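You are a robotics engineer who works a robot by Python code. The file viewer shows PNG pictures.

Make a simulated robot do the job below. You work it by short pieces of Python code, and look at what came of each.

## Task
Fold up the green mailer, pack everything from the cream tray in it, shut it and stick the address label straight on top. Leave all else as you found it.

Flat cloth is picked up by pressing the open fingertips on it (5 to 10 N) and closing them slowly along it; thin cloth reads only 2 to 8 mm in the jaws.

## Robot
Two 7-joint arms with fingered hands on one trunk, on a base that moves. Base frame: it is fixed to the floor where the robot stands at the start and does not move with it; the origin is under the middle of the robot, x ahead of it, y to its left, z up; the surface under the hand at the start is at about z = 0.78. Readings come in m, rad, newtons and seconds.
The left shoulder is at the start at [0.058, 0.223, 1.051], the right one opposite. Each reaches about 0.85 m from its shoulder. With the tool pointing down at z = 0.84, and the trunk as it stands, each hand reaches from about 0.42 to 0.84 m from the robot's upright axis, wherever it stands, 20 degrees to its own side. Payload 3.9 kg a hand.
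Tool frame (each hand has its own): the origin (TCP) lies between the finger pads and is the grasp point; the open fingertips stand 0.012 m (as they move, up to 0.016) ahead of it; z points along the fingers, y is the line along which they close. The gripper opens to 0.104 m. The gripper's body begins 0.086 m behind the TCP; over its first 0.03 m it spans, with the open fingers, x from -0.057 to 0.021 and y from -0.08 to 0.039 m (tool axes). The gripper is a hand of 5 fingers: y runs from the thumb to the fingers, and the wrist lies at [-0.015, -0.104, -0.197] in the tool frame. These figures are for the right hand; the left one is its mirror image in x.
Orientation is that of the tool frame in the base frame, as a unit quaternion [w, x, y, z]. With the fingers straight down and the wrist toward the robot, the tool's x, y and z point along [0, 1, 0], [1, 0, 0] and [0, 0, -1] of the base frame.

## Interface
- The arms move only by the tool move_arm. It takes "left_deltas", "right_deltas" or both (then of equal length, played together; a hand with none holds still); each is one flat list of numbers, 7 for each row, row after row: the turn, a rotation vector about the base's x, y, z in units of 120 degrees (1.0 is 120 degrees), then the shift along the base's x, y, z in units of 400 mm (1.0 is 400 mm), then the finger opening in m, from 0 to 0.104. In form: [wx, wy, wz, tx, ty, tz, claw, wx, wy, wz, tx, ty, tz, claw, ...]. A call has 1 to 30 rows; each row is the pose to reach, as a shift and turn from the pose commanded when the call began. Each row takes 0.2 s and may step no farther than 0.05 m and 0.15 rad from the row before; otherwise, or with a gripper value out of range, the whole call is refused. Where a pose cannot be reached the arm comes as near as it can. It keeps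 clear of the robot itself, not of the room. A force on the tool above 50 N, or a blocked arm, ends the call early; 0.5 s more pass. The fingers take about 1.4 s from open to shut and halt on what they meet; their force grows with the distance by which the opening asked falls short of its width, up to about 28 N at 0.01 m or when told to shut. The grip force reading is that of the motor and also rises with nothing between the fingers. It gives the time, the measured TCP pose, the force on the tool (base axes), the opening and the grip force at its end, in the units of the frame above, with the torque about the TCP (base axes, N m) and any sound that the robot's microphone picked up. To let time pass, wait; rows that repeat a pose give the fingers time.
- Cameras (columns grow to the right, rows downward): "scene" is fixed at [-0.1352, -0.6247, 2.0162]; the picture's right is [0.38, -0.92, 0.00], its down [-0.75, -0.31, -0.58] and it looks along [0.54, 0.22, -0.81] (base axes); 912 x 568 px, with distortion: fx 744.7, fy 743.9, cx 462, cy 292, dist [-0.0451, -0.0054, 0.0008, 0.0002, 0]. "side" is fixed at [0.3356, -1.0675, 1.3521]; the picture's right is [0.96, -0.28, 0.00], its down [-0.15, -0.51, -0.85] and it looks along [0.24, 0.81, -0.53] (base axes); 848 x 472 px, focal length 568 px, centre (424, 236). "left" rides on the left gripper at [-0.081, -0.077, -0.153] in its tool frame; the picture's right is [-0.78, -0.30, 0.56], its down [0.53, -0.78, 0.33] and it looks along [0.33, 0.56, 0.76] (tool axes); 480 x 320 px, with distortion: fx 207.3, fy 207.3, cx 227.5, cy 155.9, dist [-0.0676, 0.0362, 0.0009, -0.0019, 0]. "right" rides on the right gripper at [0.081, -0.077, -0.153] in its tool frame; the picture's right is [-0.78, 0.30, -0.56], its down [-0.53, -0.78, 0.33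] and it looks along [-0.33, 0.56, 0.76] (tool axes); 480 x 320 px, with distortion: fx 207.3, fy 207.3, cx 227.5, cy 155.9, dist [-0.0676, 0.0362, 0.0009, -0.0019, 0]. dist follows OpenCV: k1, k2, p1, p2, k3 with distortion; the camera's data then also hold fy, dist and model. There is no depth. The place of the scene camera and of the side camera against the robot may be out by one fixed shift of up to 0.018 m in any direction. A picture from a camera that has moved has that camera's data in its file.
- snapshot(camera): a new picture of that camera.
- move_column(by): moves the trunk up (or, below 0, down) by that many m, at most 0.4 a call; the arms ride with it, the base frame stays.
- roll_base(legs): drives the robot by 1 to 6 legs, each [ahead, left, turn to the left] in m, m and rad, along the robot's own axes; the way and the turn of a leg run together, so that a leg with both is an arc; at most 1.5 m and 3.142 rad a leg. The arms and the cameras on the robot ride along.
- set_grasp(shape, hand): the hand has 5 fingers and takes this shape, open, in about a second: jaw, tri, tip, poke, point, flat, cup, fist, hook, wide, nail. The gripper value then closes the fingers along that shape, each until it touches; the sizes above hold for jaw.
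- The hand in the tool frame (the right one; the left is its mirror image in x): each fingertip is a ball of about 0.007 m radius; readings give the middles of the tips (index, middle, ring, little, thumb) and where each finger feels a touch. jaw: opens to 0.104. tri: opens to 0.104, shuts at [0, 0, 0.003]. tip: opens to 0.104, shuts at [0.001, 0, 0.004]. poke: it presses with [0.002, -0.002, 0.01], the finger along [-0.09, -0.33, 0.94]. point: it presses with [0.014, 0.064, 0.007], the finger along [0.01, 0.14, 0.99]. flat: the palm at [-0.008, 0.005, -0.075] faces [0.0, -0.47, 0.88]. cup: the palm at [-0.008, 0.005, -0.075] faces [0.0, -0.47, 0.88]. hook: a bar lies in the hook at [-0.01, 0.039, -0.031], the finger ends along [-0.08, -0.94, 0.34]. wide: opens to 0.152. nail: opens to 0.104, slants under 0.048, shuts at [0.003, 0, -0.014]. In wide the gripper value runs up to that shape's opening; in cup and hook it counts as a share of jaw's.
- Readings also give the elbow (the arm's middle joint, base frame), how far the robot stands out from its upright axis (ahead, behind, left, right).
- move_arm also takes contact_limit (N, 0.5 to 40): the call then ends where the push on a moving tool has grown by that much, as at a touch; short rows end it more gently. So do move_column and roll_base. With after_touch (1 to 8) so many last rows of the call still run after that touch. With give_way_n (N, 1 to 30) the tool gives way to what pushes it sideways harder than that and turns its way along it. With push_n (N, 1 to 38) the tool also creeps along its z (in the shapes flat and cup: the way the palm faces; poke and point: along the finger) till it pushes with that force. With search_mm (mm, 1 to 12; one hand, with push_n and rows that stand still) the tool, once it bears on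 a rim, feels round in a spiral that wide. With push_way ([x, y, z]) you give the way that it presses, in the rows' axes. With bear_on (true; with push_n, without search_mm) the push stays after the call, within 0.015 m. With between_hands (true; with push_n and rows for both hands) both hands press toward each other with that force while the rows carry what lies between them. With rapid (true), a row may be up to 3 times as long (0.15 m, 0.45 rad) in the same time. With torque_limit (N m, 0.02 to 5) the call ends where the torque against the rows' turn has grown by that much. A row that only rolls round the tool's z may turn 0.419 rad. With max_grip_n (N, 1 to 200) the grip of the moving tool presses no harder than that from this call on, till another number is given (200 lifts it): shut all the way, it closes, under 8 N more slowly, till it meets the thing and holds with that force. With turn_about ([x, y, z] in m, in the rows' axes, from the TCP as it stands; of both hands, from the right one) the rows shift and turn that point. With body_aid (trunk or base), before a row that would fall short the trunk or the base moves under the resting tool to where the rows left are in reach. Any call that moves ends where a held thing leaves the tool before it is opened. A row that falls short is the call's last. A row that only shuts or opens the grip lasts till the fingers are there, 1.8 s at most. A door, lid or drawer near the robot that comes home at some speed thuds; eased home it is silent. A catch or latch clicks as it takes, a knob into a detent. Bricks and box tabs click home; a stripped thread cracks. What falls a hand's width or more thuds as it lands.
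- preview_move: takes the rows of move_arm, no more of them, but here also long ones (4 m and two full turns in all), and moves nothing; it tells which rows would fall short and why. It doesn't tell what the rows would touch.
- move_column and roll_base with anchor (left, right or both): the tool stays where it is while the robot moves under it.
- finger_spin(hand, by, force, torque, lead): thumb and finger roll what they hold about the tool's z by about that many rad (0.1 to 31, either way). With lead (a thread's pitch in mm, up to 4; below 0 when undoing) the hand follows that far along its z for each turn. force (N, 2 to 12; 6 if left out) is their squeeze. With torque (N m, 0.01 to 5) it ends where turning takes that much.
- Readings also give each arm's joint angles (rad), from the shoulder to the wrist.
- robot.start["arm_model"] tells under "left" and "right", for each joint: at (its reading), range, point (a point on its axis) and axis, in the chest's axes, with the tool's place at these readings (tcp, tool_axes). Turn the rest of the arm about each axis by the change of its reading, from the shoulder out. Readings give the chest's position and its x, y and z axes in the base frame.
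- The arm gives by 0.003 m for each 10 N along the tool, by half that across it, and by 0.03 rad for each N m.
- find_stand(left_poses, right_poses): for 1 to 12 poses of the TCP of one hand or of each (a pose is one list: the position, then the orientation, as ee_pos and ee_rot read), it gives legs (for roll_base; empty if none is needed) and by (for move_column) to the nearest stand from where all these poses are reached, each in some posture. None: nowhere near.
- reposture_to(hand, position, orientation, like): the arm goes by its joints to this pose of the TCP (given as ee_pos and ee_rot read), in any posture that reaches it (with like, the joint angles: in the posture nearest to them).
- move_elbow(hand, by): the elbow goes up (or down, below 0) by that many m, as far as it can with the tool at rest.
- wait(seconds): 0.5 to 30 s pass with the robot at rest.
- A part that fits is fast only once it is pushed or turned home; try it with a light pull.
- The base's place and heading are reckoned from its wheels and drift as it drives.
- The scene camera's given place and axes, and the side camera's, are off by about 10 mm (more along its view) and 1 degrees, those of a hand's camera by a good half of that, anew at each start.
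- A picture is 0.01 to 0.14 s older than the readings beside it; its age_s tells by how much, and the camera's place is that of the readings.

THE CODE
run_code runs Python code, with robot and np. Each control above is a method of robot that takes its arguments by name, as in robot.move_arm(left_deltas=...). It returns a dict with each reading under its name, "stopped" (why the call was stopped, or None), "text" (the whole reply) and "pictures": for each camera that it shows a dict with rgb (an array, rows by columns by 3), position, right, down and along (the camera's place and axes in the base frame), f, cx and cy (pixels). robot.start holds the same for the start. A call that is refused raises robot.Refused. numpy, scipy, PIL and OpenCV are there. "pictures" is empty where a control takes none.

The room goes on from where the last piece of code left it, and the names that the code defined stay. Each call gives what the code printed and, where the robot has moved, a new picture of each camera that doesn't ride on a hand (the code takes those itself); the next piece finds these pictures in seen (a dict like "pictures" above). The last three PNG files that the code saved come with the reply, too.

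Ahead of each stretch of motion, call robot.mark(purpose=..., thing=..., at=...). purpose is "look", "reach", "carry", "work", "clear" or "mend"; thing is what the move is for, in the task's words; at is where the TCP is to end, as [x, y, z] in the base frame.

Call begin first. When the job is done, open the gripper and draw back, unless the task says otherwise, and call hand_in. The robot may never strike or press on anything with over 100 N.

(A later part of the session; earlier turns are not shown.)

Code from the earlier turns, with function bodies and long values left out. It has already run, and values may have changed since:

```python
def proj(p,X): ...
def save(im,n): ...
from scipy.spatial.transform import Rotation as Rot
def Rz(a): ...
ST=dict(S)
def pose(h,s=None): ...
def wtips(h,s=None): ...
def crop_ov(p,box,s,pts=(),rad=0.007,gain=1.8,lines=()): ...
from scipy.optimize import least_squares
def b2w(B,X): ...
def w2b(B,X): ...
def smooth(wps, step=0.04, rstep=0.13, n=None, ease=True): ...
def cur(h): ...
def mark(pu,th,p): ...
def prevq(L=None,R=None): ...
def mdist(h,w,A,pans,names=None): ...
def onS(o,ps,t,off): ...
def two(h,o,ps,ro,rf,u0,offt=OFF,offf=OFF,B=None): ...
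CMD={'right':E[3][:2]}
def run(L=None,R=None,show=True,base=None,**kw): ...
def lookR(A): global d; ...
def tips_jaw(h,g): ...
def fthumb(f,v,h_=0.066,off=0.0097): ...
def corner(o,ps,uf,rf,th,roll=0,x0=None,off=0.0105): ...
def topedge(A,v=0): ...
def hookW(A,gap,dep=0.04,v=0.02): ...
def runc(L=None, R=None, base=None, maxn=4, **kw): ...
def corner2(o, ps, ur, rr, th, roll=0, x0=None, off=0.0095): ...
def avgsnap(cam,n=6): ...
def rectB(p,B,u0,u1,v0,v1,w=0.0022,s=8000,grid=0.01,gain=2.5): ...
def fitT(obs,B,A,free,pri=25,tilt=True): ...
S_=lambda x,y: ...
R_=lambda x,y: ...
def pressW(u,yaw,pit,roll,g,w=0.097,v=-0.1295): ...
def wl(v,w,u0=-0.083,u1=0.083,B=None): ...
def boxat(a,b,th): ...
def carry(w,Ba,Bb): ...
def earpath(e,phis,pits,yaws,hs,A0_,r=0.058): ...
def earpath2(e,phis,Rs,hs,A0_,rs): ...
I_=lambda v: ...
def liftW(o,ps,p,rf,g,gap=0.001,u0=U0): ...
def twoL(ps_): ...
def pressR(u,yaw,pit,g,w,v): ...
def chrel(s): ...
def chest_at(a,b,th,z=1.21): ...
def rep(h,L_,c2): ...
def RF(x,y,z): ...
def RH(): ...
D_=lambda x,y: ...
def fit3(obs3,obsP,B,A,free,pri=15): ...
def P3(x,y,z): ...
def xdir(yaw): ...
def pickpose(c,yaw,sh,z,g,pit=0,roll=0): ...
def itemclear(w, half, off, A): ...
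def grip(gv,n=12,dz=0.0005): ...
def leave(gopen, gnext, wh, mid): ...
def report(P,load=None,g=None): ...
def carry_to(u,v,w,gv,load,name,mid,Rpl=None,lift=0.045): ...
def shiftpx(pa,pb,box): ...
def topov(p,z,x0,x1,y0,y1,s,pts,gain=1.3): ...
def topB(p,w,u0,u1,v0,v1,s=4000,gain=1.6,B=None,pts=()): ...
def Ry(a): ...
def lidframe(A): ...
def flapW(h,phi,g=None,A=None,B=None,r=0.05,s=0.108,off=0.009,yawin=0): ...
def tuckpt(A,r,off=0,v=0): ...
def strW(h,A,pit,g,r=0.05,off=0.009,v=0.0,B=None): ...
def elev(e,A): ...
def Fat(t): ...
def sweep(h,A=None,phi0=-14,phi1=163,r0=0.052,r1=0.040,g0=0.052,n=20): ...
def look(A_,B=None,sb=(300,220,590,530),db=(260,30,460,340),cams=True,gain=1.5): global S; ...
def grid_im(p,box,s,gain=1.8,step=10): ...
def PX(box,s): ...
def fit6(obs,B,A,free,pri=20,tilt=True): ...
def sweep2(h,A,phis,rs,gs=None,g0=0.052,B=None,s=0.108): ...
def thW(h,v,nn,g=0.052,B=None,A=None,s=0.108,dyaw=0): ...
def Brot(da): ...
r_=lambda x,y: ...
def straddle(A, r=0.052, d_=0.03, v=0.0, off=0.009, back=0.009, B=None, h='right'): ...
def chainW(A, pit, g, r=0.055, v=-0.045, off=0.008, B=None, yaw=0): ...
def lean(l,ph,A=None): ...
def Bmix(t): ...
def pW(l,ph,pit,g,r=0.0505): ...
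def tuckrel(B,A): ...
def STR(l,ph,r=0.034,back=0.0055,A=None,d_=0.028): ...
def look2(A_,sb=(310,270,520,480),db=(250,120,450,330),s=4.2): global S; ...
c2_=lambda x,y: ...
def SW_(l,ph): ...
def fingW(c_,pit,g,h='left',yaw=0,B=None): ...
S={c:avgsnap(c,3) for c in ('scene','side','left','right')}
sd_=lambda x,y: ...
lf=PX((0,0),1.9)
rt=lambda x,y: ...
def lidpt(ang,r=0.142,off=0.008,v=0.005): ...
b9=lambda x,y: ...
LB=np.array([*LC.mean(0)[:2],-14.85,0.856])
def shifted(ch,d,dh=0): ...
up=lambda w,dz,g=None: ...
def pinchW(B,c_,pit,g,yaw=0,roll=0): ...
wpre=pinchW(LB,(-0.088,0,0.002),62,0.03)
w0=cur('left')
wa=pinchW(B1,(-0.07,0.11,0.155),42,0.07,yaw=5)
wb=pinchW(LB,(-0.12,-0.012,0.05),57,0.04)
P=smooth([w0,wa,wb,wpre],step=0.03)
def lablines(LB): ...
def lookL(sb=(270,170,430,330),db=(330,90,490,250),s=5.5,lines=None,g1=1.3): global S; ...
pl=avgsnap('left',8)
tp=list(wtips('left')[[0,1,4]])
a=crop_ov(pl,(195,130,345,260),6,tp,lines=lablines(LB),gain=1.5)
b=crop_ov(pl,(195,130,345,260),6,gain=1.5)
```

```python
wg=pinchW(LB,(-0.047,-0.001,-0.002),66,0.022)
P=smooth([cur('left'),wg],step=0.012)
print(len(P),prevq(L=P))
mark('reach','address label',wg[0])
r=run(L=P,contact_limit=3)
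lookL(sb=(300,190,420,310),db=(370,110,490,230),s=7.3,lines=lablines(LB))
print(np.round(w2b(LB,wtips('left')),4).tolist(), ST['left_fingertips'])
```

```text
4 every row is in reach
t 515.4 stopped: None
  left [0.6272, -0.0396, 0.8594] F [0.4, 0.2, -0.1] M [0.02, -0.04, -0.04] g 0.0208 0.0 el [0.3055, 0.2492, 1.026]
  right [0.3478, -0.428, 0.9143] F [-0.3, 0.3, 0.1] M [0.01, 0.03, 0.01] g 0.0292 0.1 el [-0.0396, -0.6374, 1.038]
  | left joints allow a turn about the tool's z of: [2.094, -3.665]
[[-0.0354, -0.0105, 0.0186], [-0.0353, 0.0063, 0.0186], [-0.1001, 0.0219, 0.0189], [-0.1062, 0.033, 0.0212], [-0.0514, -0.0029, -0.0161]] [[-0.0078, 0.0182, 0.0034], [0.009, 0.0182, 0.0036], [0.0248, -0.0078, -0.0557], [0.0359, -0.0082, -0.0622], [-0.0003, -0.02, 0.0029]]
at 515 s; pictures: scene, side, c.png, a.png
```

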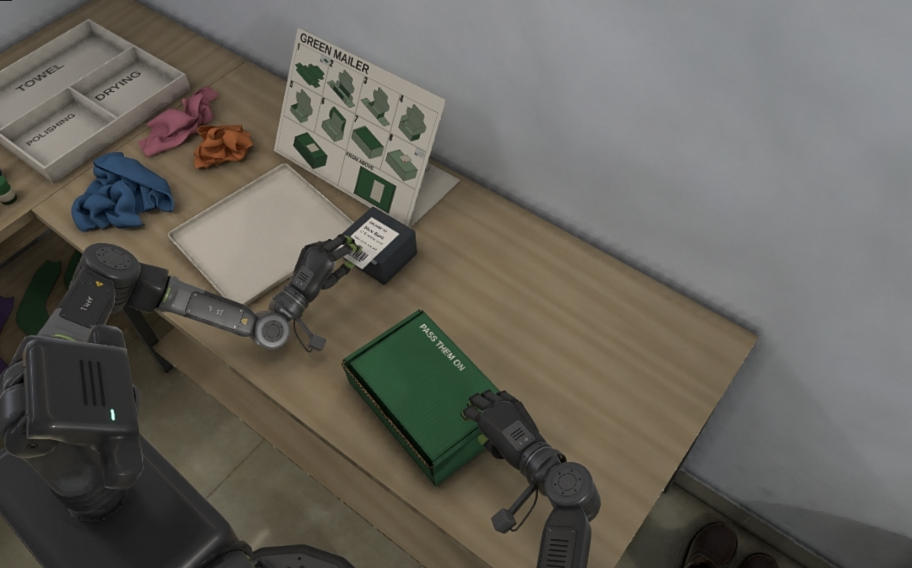

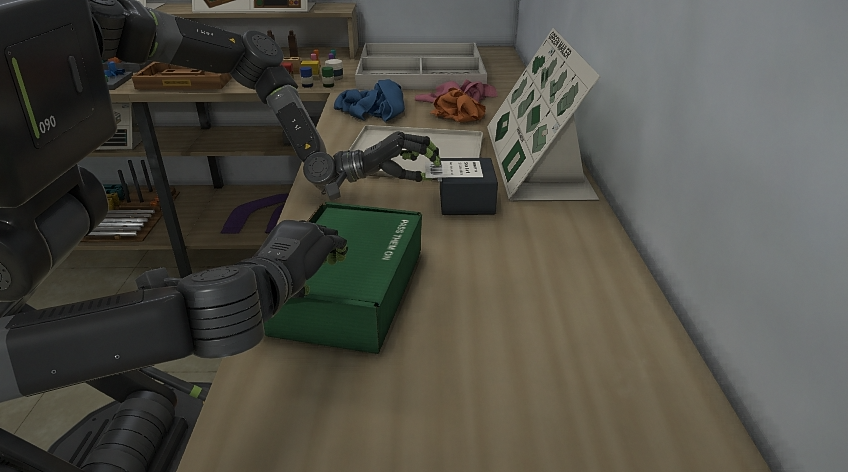

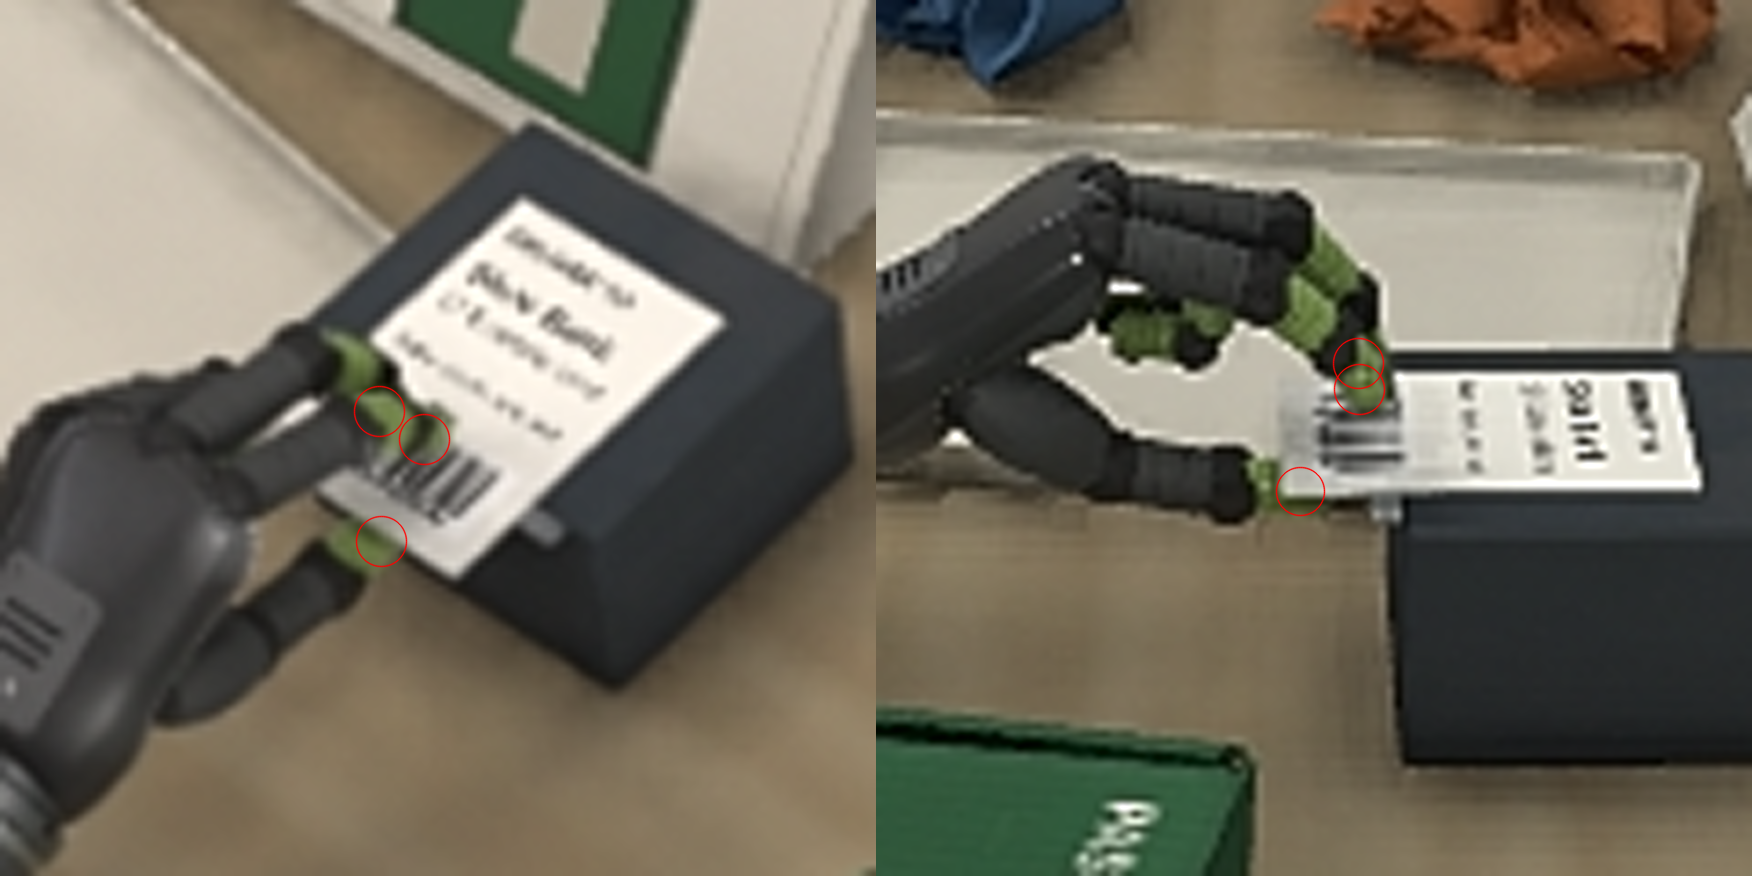

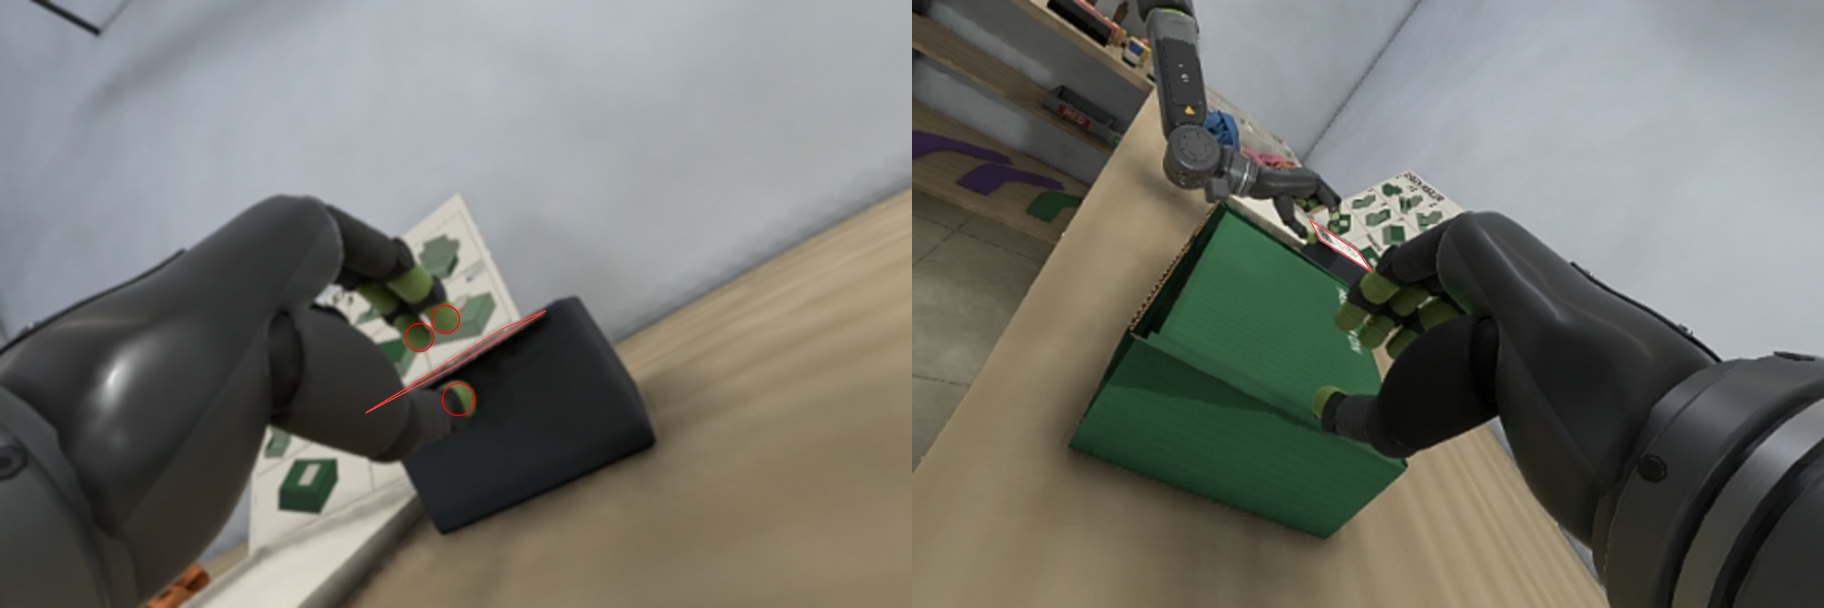

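```python
p_,R_,g_=cur('left')
w1=(p_+[0,0,-0.003],R_,0.012); w2=(w1[0],R_,0.0)
mark('reach','address label',w1[0])
r=run(L=[w1,w2],max_grip_n=10)
lookL(sb=(300,190,420,310),db=(370,110,490,230),s=7.3,lines=lablines(LB))
print(np.round(w2b(LB,wtips('left')),4).tolist(), ST['left_fingertips'])
```

```text
t 516.9 stopped: None
  left [0.628, -0.0407, 0.8566] F [0.9, 0.3, 4.0] M [-0.05, -0.1, -0.02] g 0.0009 10.6 el [0.3099, 0.2505, 1.0236]
  right [0.3477, -0.4281, 0.9143] F [0.0, 0.4, -0.4] M [-0.02, 0.02, 0.02] g 0.0292 0.1 el [-0.0396, -0.6374, 1.038]
  | left_touch: [[-0.0081, 0.0015, 0.0066], [0.0068, 0.0031, 0.007], -, -, [0.0016, -0.0029, -0.0029]]
  | left joints allow a turn about the tool's z of: [2.094, -3.665]
[[-0.0387, -0.0123, 0.0041], [-0.0393, 0.0055, 0.0056], [-0.1, 0.0215, 0.0171], [-0.1075, 0.032, 0.0194], [-0.0459, -0.0036, -0.007]] [[-0.0088, 0.0057, 0.0042], [0.009, 0.0068, 0.0031], [0.0252, -0.0071, -0.057], [0.0357, -0.008, -0.0648], [-0.0001, -0.0074, 0.0021]]
at 517 s; pictures: scene, side, c.png, a.png
```

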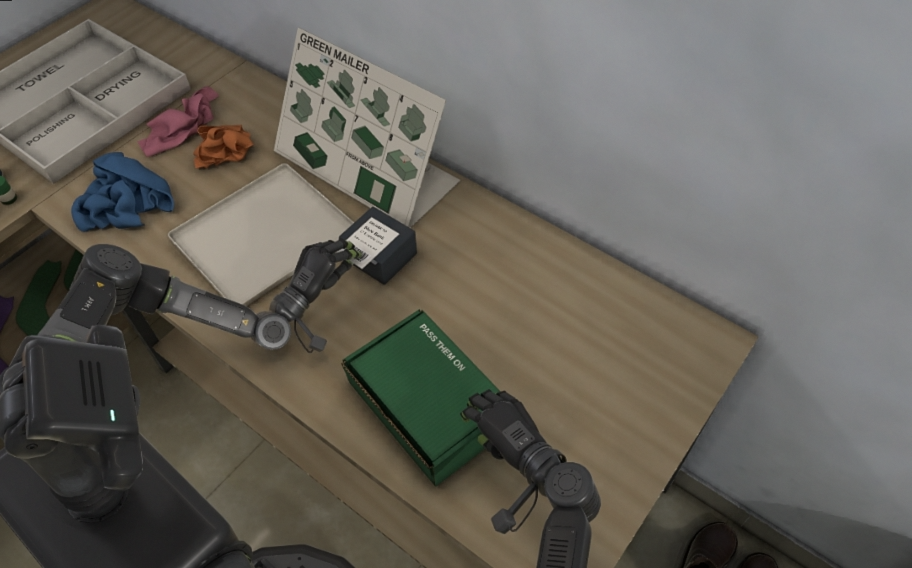

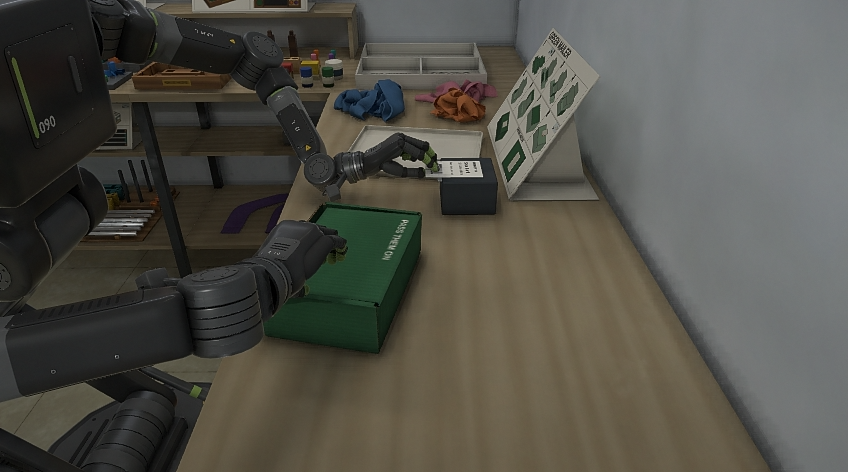

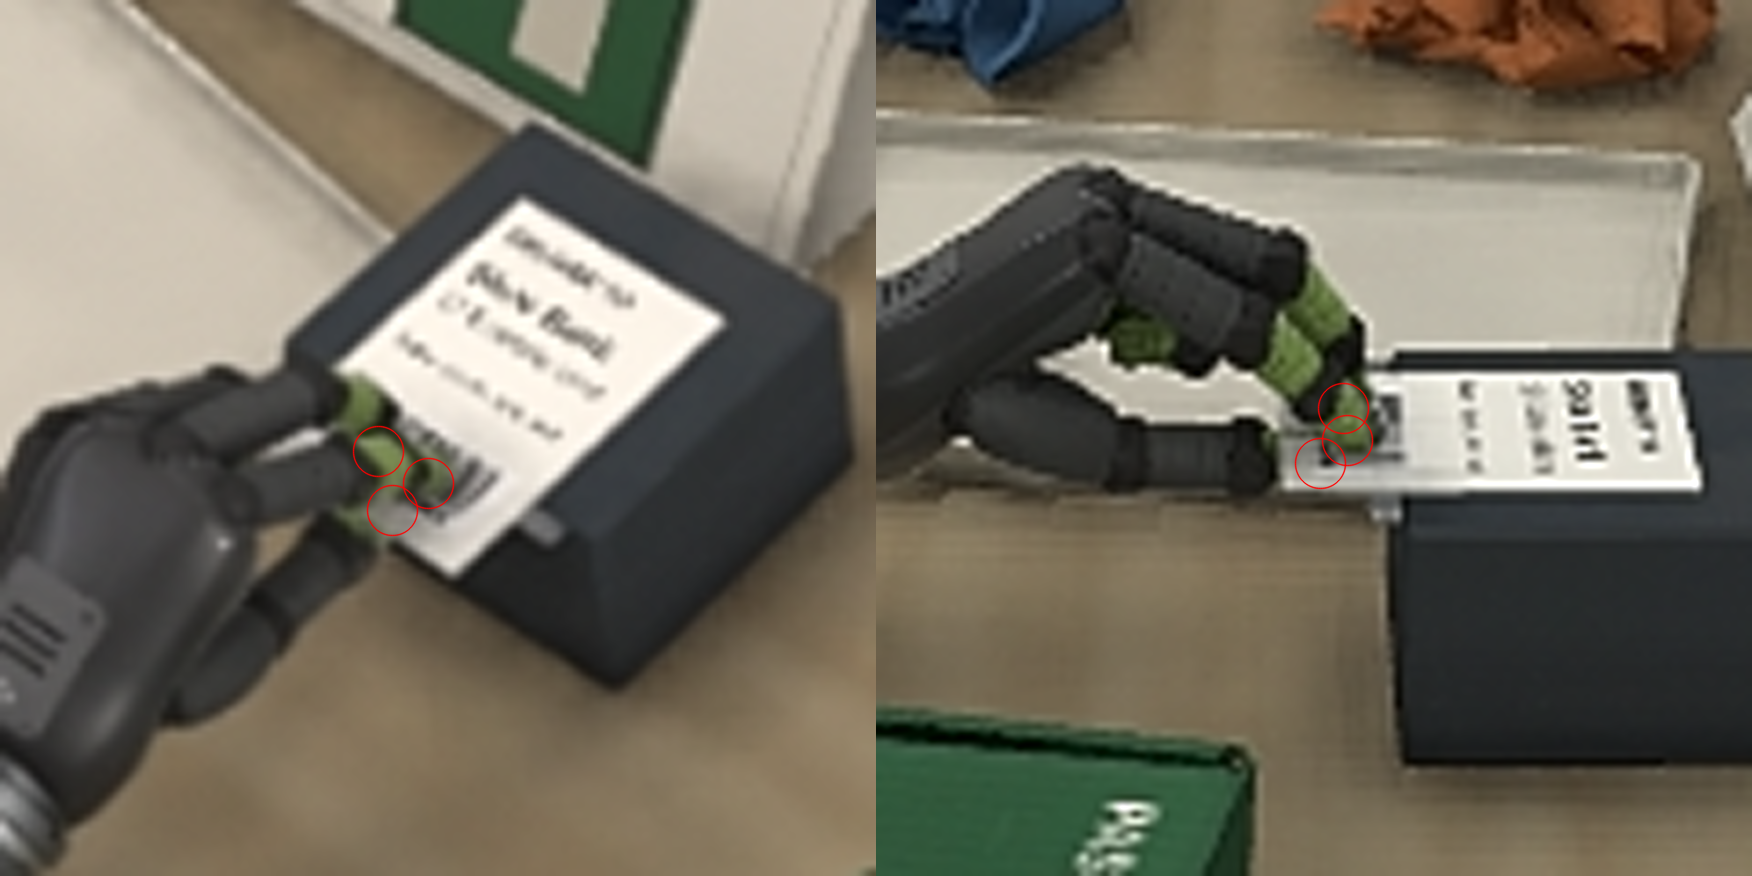

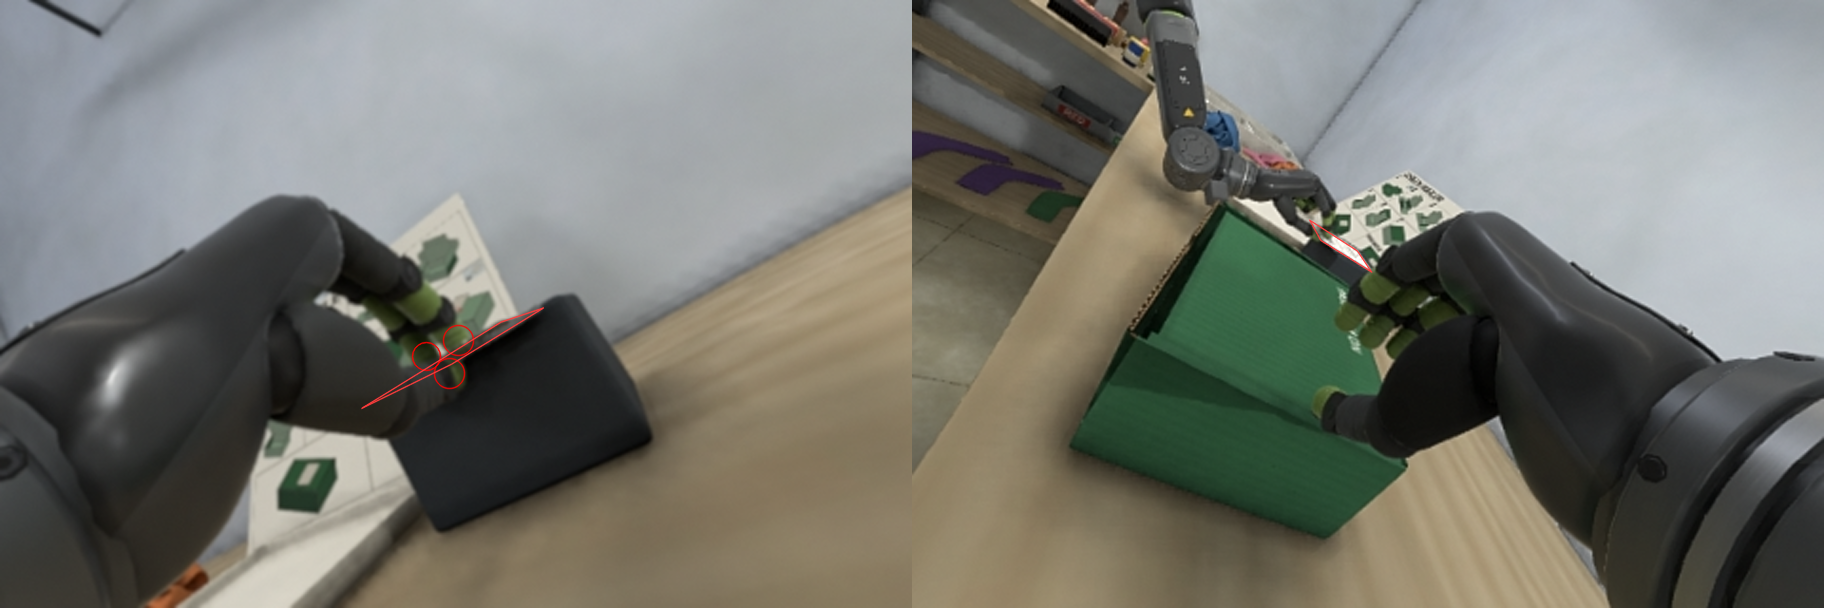

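```python
p_,R_=CMD['left']
dv=Rz(LB[2])@np.array([-0.006,0,0.022])
P=[(p_+dv*k,R_,0.0) for k in np.linspace(0.2,1,5)]
mark('work','address label',P[-1][0])
r=run(L=P,base='cmd',contact_limit=12)
lookL(sb=(300,190,420,310),db=(370,110,490,230),s=7.3,lines=lablines(LB))
print(np.round(w2b(LB,wtips('left')),4).tolist(), ST['left_fingertips'])
```

```text
t 518.6 stopped: None
  left [0.6204, -0.0384, 0.8766] F [-0.3, -1.2, 0.2] M [-0.04, -0.01, -0.03] g 0.0 10.2 el [0.3063, 0.2598, 1.0364]
  right [0.3478, -0.4279, 0.9143] F [-0.2, -0.5, 0.3] M [-0.01, 0.01, 0.01] g 0.0292 0.1 el [-0.0396, -0.6374, 1.038]
  | left_touch: [[-0.0087, -0.0005, 0.004], [0.0089, 0.0008, 0.0027], -, -, [-0.0004, 0.001, 0.0016]]
  | left joints allow a turn about the tool's z of: [2.094, -3.491]
[[-0.0476, -0.0128, 0.022], [-0.0482, 0.0055, 0.0245], [-0.1145, 0.0217, 0.0422], [-0.1191, 0.0329, 0.0433], [-0.0537, -0.0029, 0.0144]] [[-0.0096, 0.0034, 0.0042], [0.0087, 0.0054, 0.0027], [0.0251, -0.0051, -0.0651], [0.0363, -0.006, -0.0697], [0.0003, -0.006, 0.0017]]
at 519 s; pictures: scene, side, c.png, a.png
```

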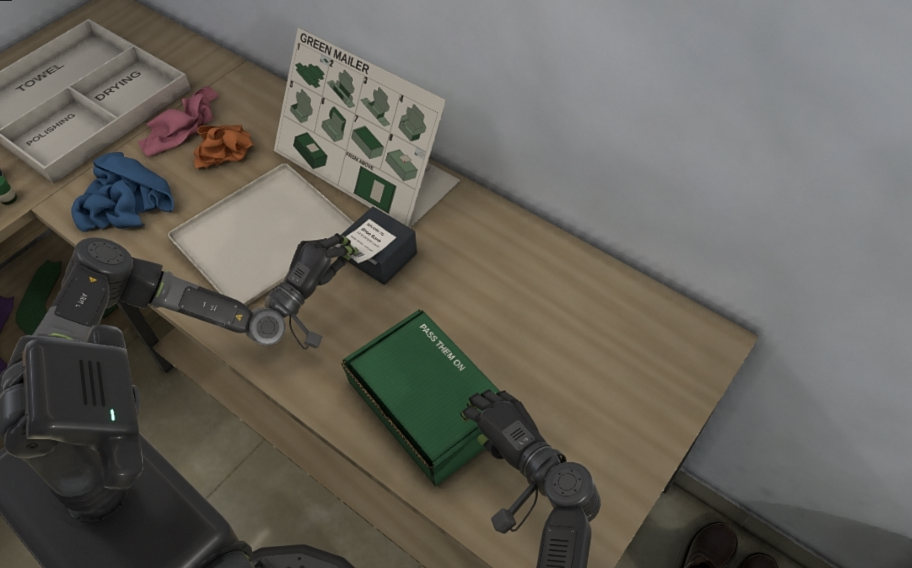

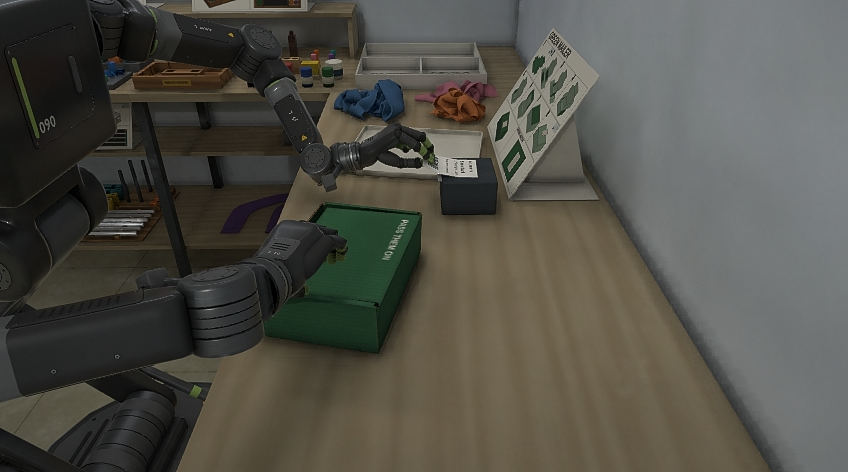

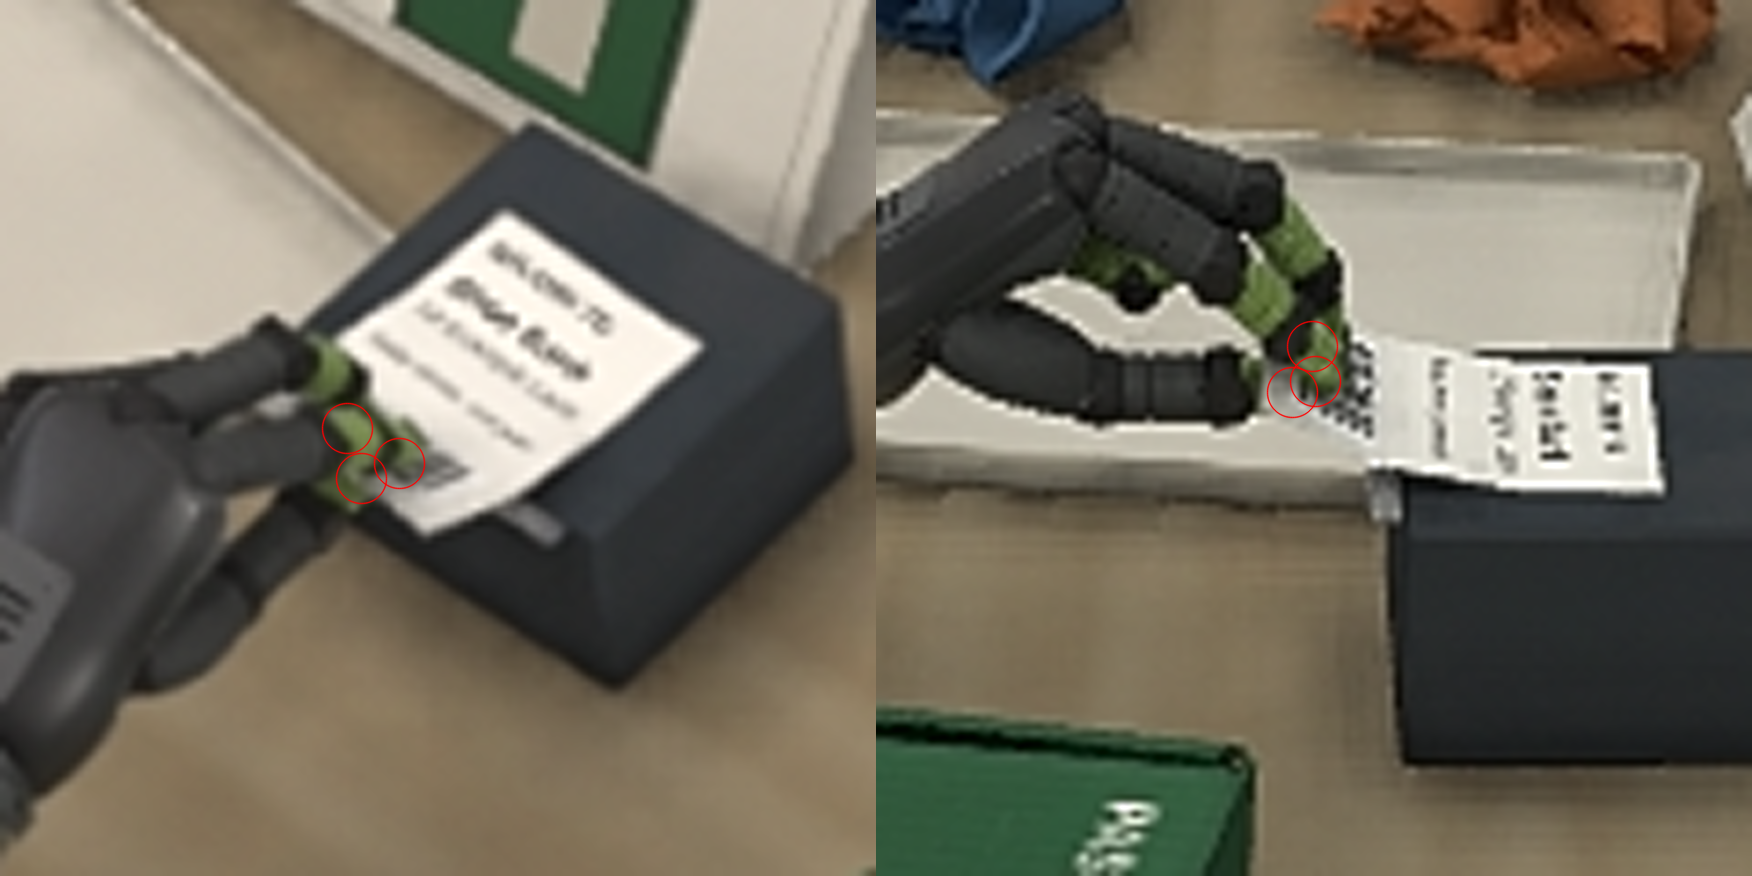

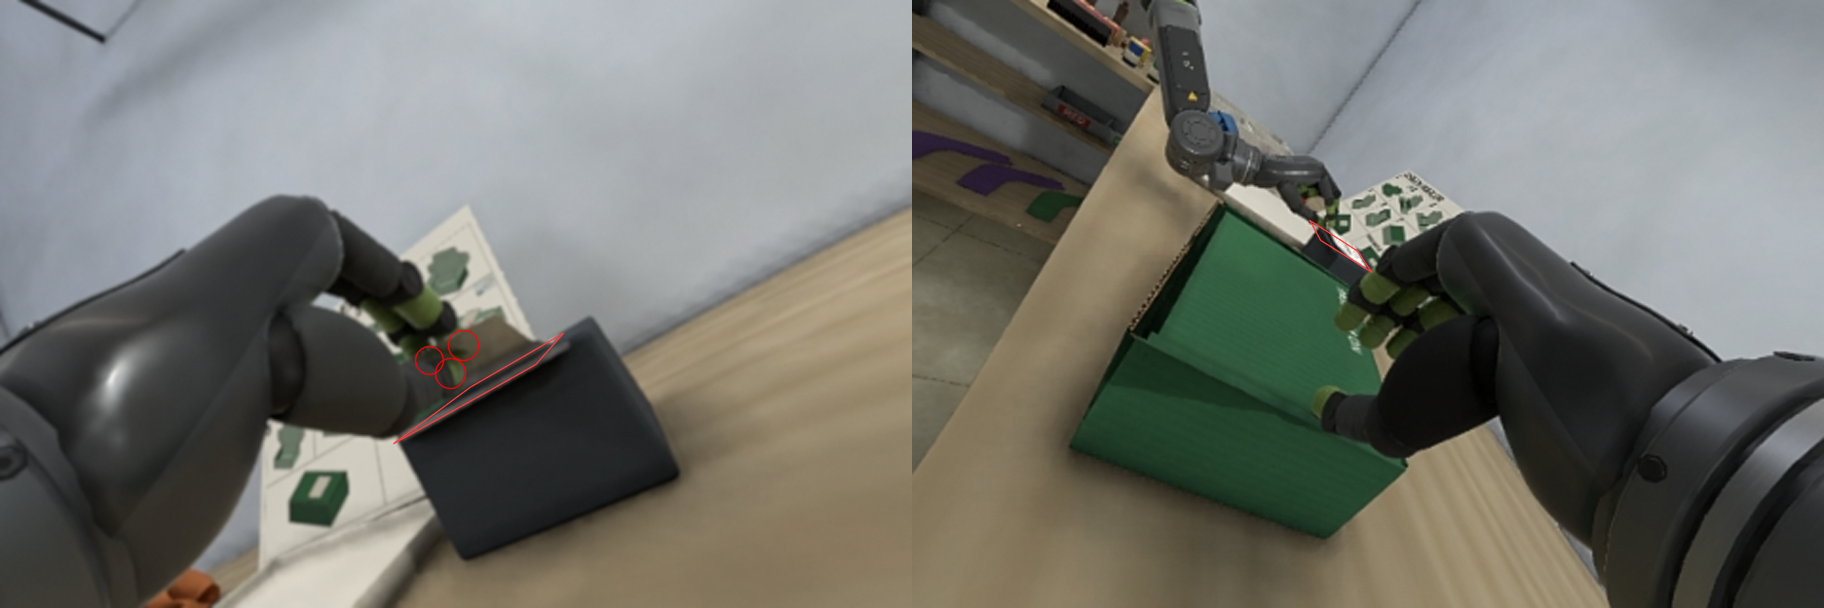

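```python
w0=(*CMD['left'],0.0)
wa=pinchW(LB,(-0.048,-0.003,0.06),69,0.0); wb=pinchW(LB,(-0.06,-0.015,0.115),78,0.0,yaw=-1)
P=smooth([w0,wa,wb],step=0.016)
print(len(P),prevq(L=P))
mark('carry','address label',wb[0])
r=run(L=P,base='cmd')
lookL(sb=(290,160,430,300),db=(360,70,500,210),s=6.3)
print(np.round(w2b(LB,wtips('left')),4).tolist(), ST['left_fingertips'])
```

```text
7 every row is in reach
t 521.2 stopped: None
  left [0.6073, -0.0501, 0.9726] F [-0.1, 0.2, -0.1] M [0.0, -0.01, -0.03] g 0.0 9.7 el [0.3039, 0.2715, 1.0555]
  right [0.3477, -0.428, 0.9144] F [0.5, 0.8, 0.3] M [-0.02, 0.0, 0.03] g 0.0292 0.1 el [-0.0398, -0.6403, 1.0365]
  | left_touch: [[-0.0072, -0.001, 0.0028], [0.0094, 0.0018, 0.0029], -, -, [-0.0021, -0.0009, 0.0028]]
  | left joints allow a turn about the tool's z of: [2.094, -3.491]
[[-0.0577, -0.027, 0.1184], [-0.058, -0.009, 0.1222], [-0.1274, 0.0079, 0.1265], [-0.1313, 0.0196, 0.1248], [-0.062, -0.0176, 0.1104]] [[-0.009, 0.0027, 0.0045], [0.0089, 0.0064, 0.0031], [0.0247, -0.0036, -0.066], [0.0363, -0.006, -0.0697], [0.0003, -0.006, 0.0017]]
at 521 s; pictures: scene, side, c.png, a.png
```

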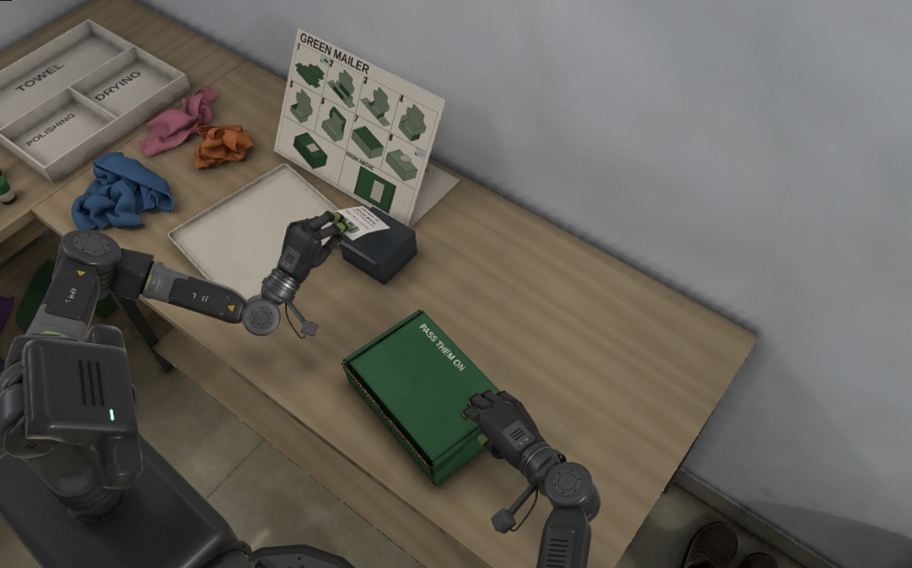

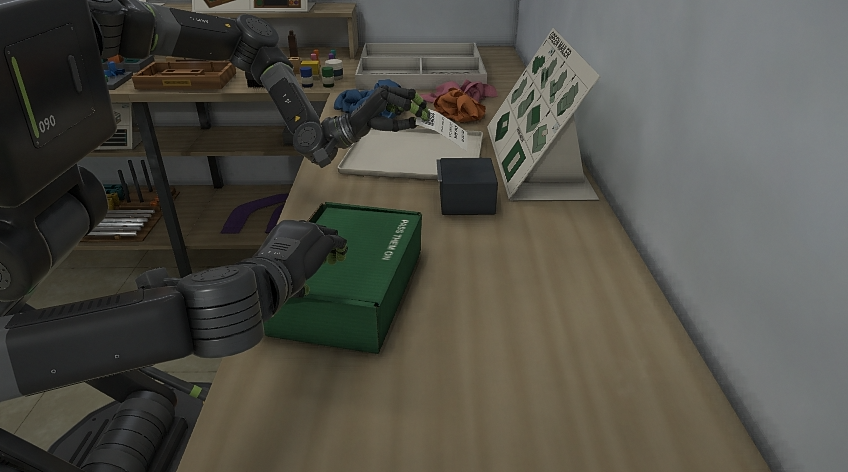

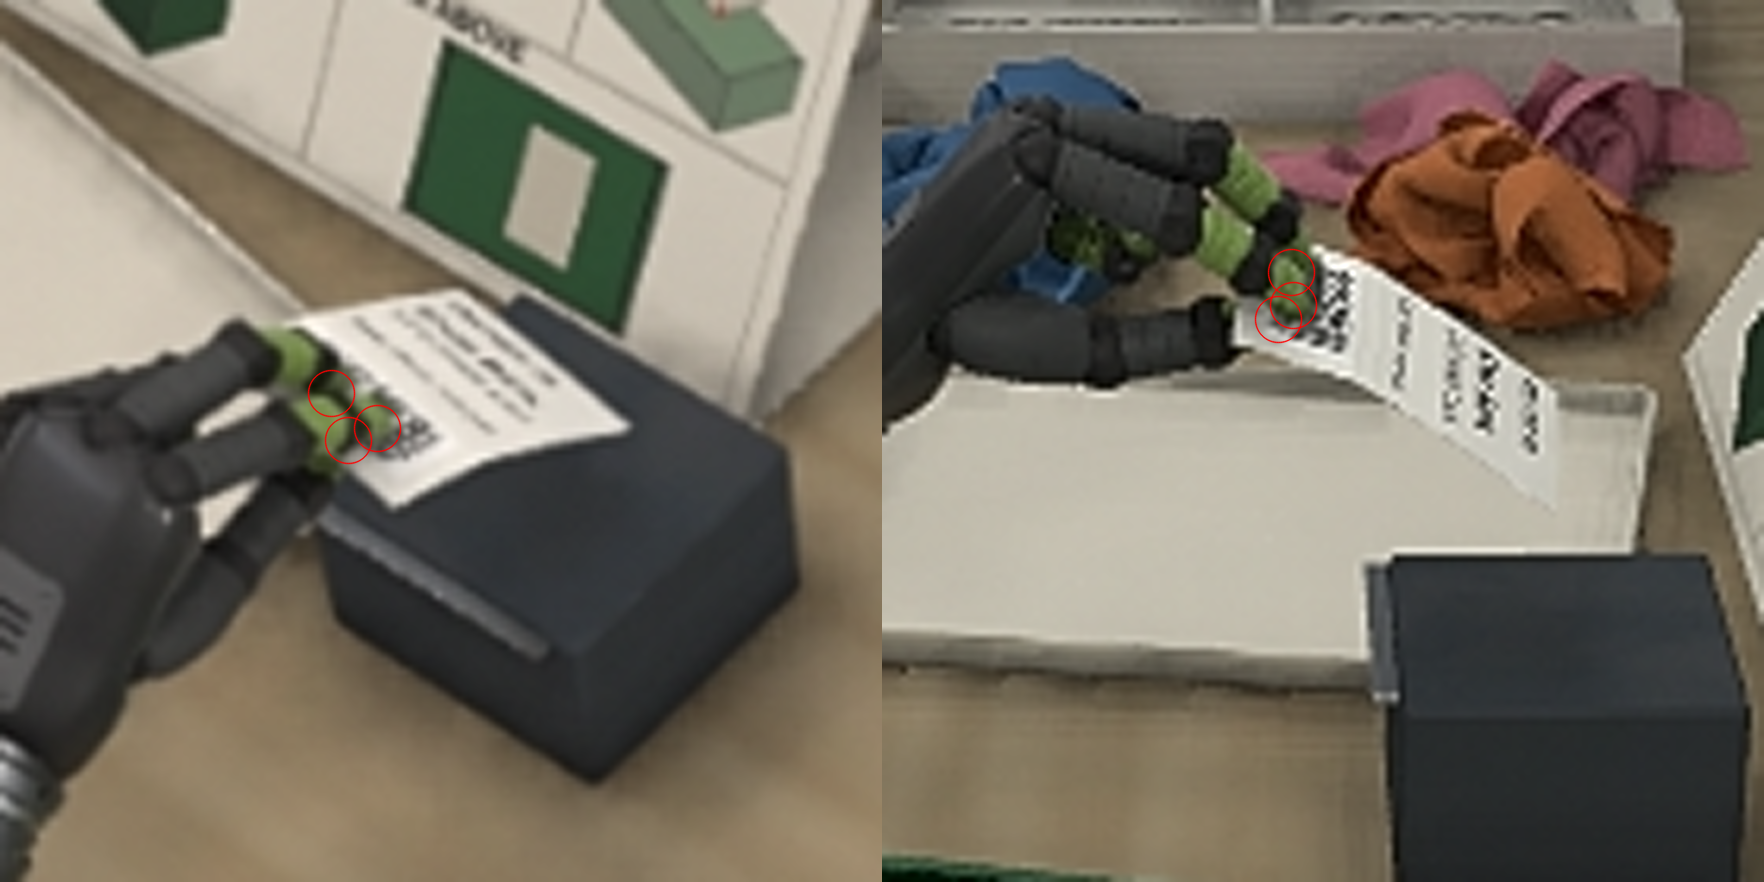

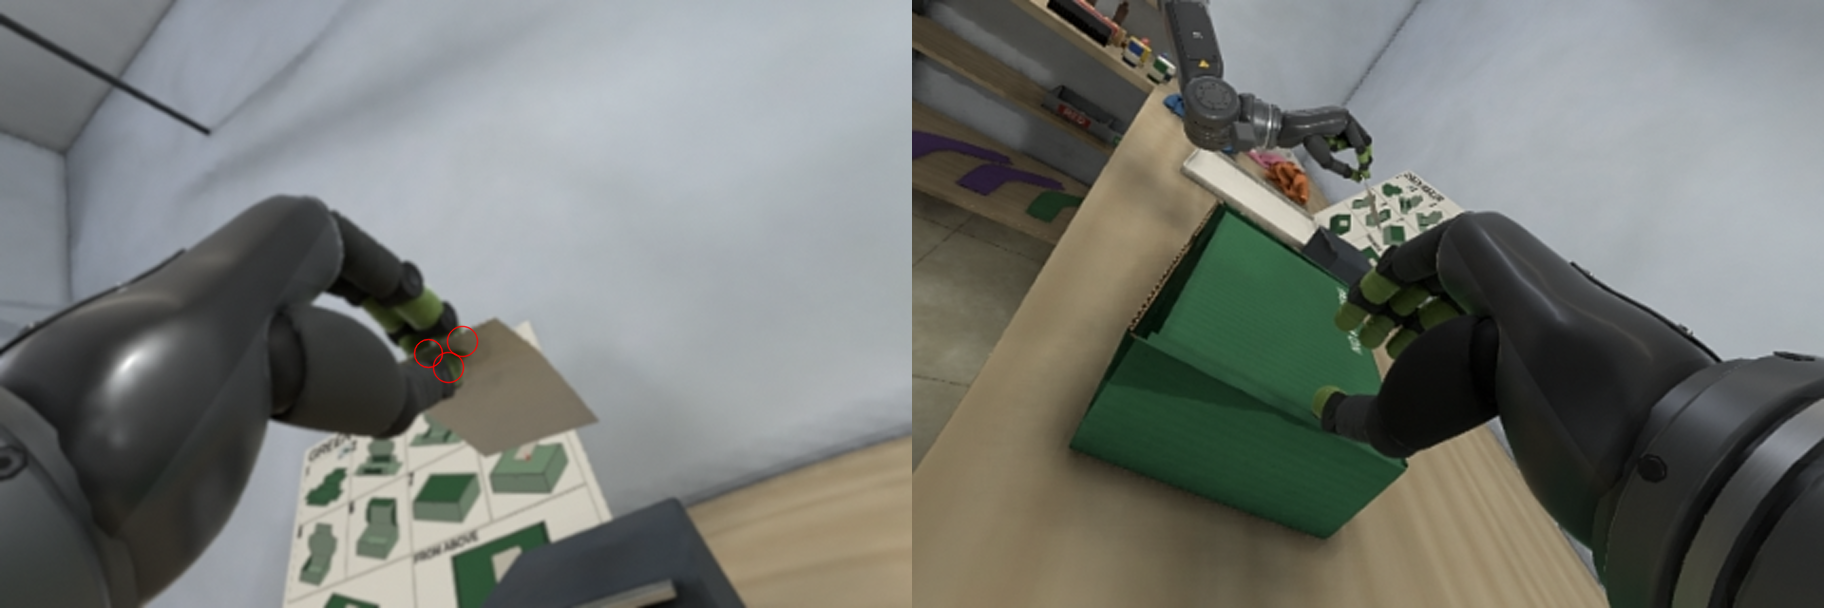

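```python
LL,LW=0.1145,0.077
def labpts(x):
    # x: near-edge middle (3), yaw,pitch-down,roll (deg), two bends (deg, down +)
    R=Rot.from_euler('ZYX',x[3:6],degrees=True).as_matrix(); o=[np.zeros(3)]; a=0
    for b in (0,x[6],x[7]):
        a+=np.radians(b); o.append(o[-1]+LL/3*np.array([np.cos(a),0,-np.sin(a)]))
    o=np.array(o); return {s:(o+[0,k*LW/2,0])@R.T+x[:3] for s,k in (('L',1),('R',-1))}
def labfit(obs,x0,wb=0.1):
    def f(x):
        P=labpts(x)
        return np.r_[np.concatenate([(proj(p,P[s][i])-np.array(px))*(1 if p['f']>400 else 0.5) for p,s,i,px in obs]),wb*(x[6:]-x0[6:])]
    s=least_squares(f,x0,x_scale=[.002]*3+[1]*5,loss='soft_l1'); print('res',np.round(np.linalg.norm(s.fun[:2*len(obs)].reshape(-1,2),axis=1),1)); return s.x
def lablines2(x):
    P=labpts(x); return [np.r_[P['L'],P['R'][::-1],P['L'][:1]]]
sc_=PX((290,160),6.3); sd_=lambda x,y:PX((360,70),6.3)(x-882,y)
obs=[(S['scene'],'L',3,sc_(463,288)),(S['scene'],'R',3,sc_(633,428)),(S['scene'],'R',0,sc_(394,508)),(S['side'],'L',3,sd_(1558,393)),(S['side'],'R',3,sd_(1556,512)),(S['side'],'R',0,sd_(1234,343)),
(S['left'],'R',0,lf(497,319)),(S['left'],'R',3,lf(599,420)),(S['left'],'L',3,lf(487,457))]
p_,R_=pose('left')
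xl=labfit(obs,np.r_[p_-[0.01,0,0],-16,20,0,10,4]); print(np.round(xl,4))
xl2=labfit(obs[:6],np.r_[p_-[0.01,0,0],-16,20,0,10,4]); print(np.round(xl2,4))
P=labpts(xl)
for s in 'LR': print(s,np.round((P[s]-p_)@R_,4).tolist()); print('  LB',np.round(w2b(LB,P[s]),4).tolist())
L_=lablines2(xl)
save(np.hstack([crop_ov(S['scene'],(315,180,405,270),7,gain=1.2,lines=L_),crop_ov(S['side'],(395,80,485,170),7,gain=1.2,lines=L_),crop_ov(S['left'],(200,140,326,266),5,gain=1.4,lines=L_)]),'c.png')
```

```text
res [0.5 0.1 0.4 0.5 1.  0.3 0.9 0.1 0.7]
[  0.5986  -0.0417   0.9755 -16.9387  16.7038   7.0661  14.7447   7.7066]
res [0.4 0.1 0.1 0.4 0.7 0.6]
[  0.5982  -0.0417   0.9767 -16.9863  17.5899   7.2052  13.9343   7.0794]
L [[0.0439, 0.0057, -0.01], [0.0432, 0.0024, 0.0281], [0.0438, -0.0103, 0.064], [0.0451, -0.0277, 0.098]]
  LB [[-0.0703, 0.0261, 0.124], [-0.0338, 0.0248, 0.1131], [-0.0012, 0.0248, 0.0932], [0.0285, 0.0255, 0.0692]]
R [[-0.0325, -0.0044, -0.0122], [-0.0331, -0.0076, 0.0258], [-0.0325, -0.0204, 0.0618], [-0.0312, -0.0378, 0.0957]]
  LB [[-0.0758, -0.0501, 0.115], [-0.0393, -0.0515, 0.104], [-0.0067, -0.0515, 0.0842], [0.023, -0.0508, 0.0602]]
at 521 s; pictures: c.png
```

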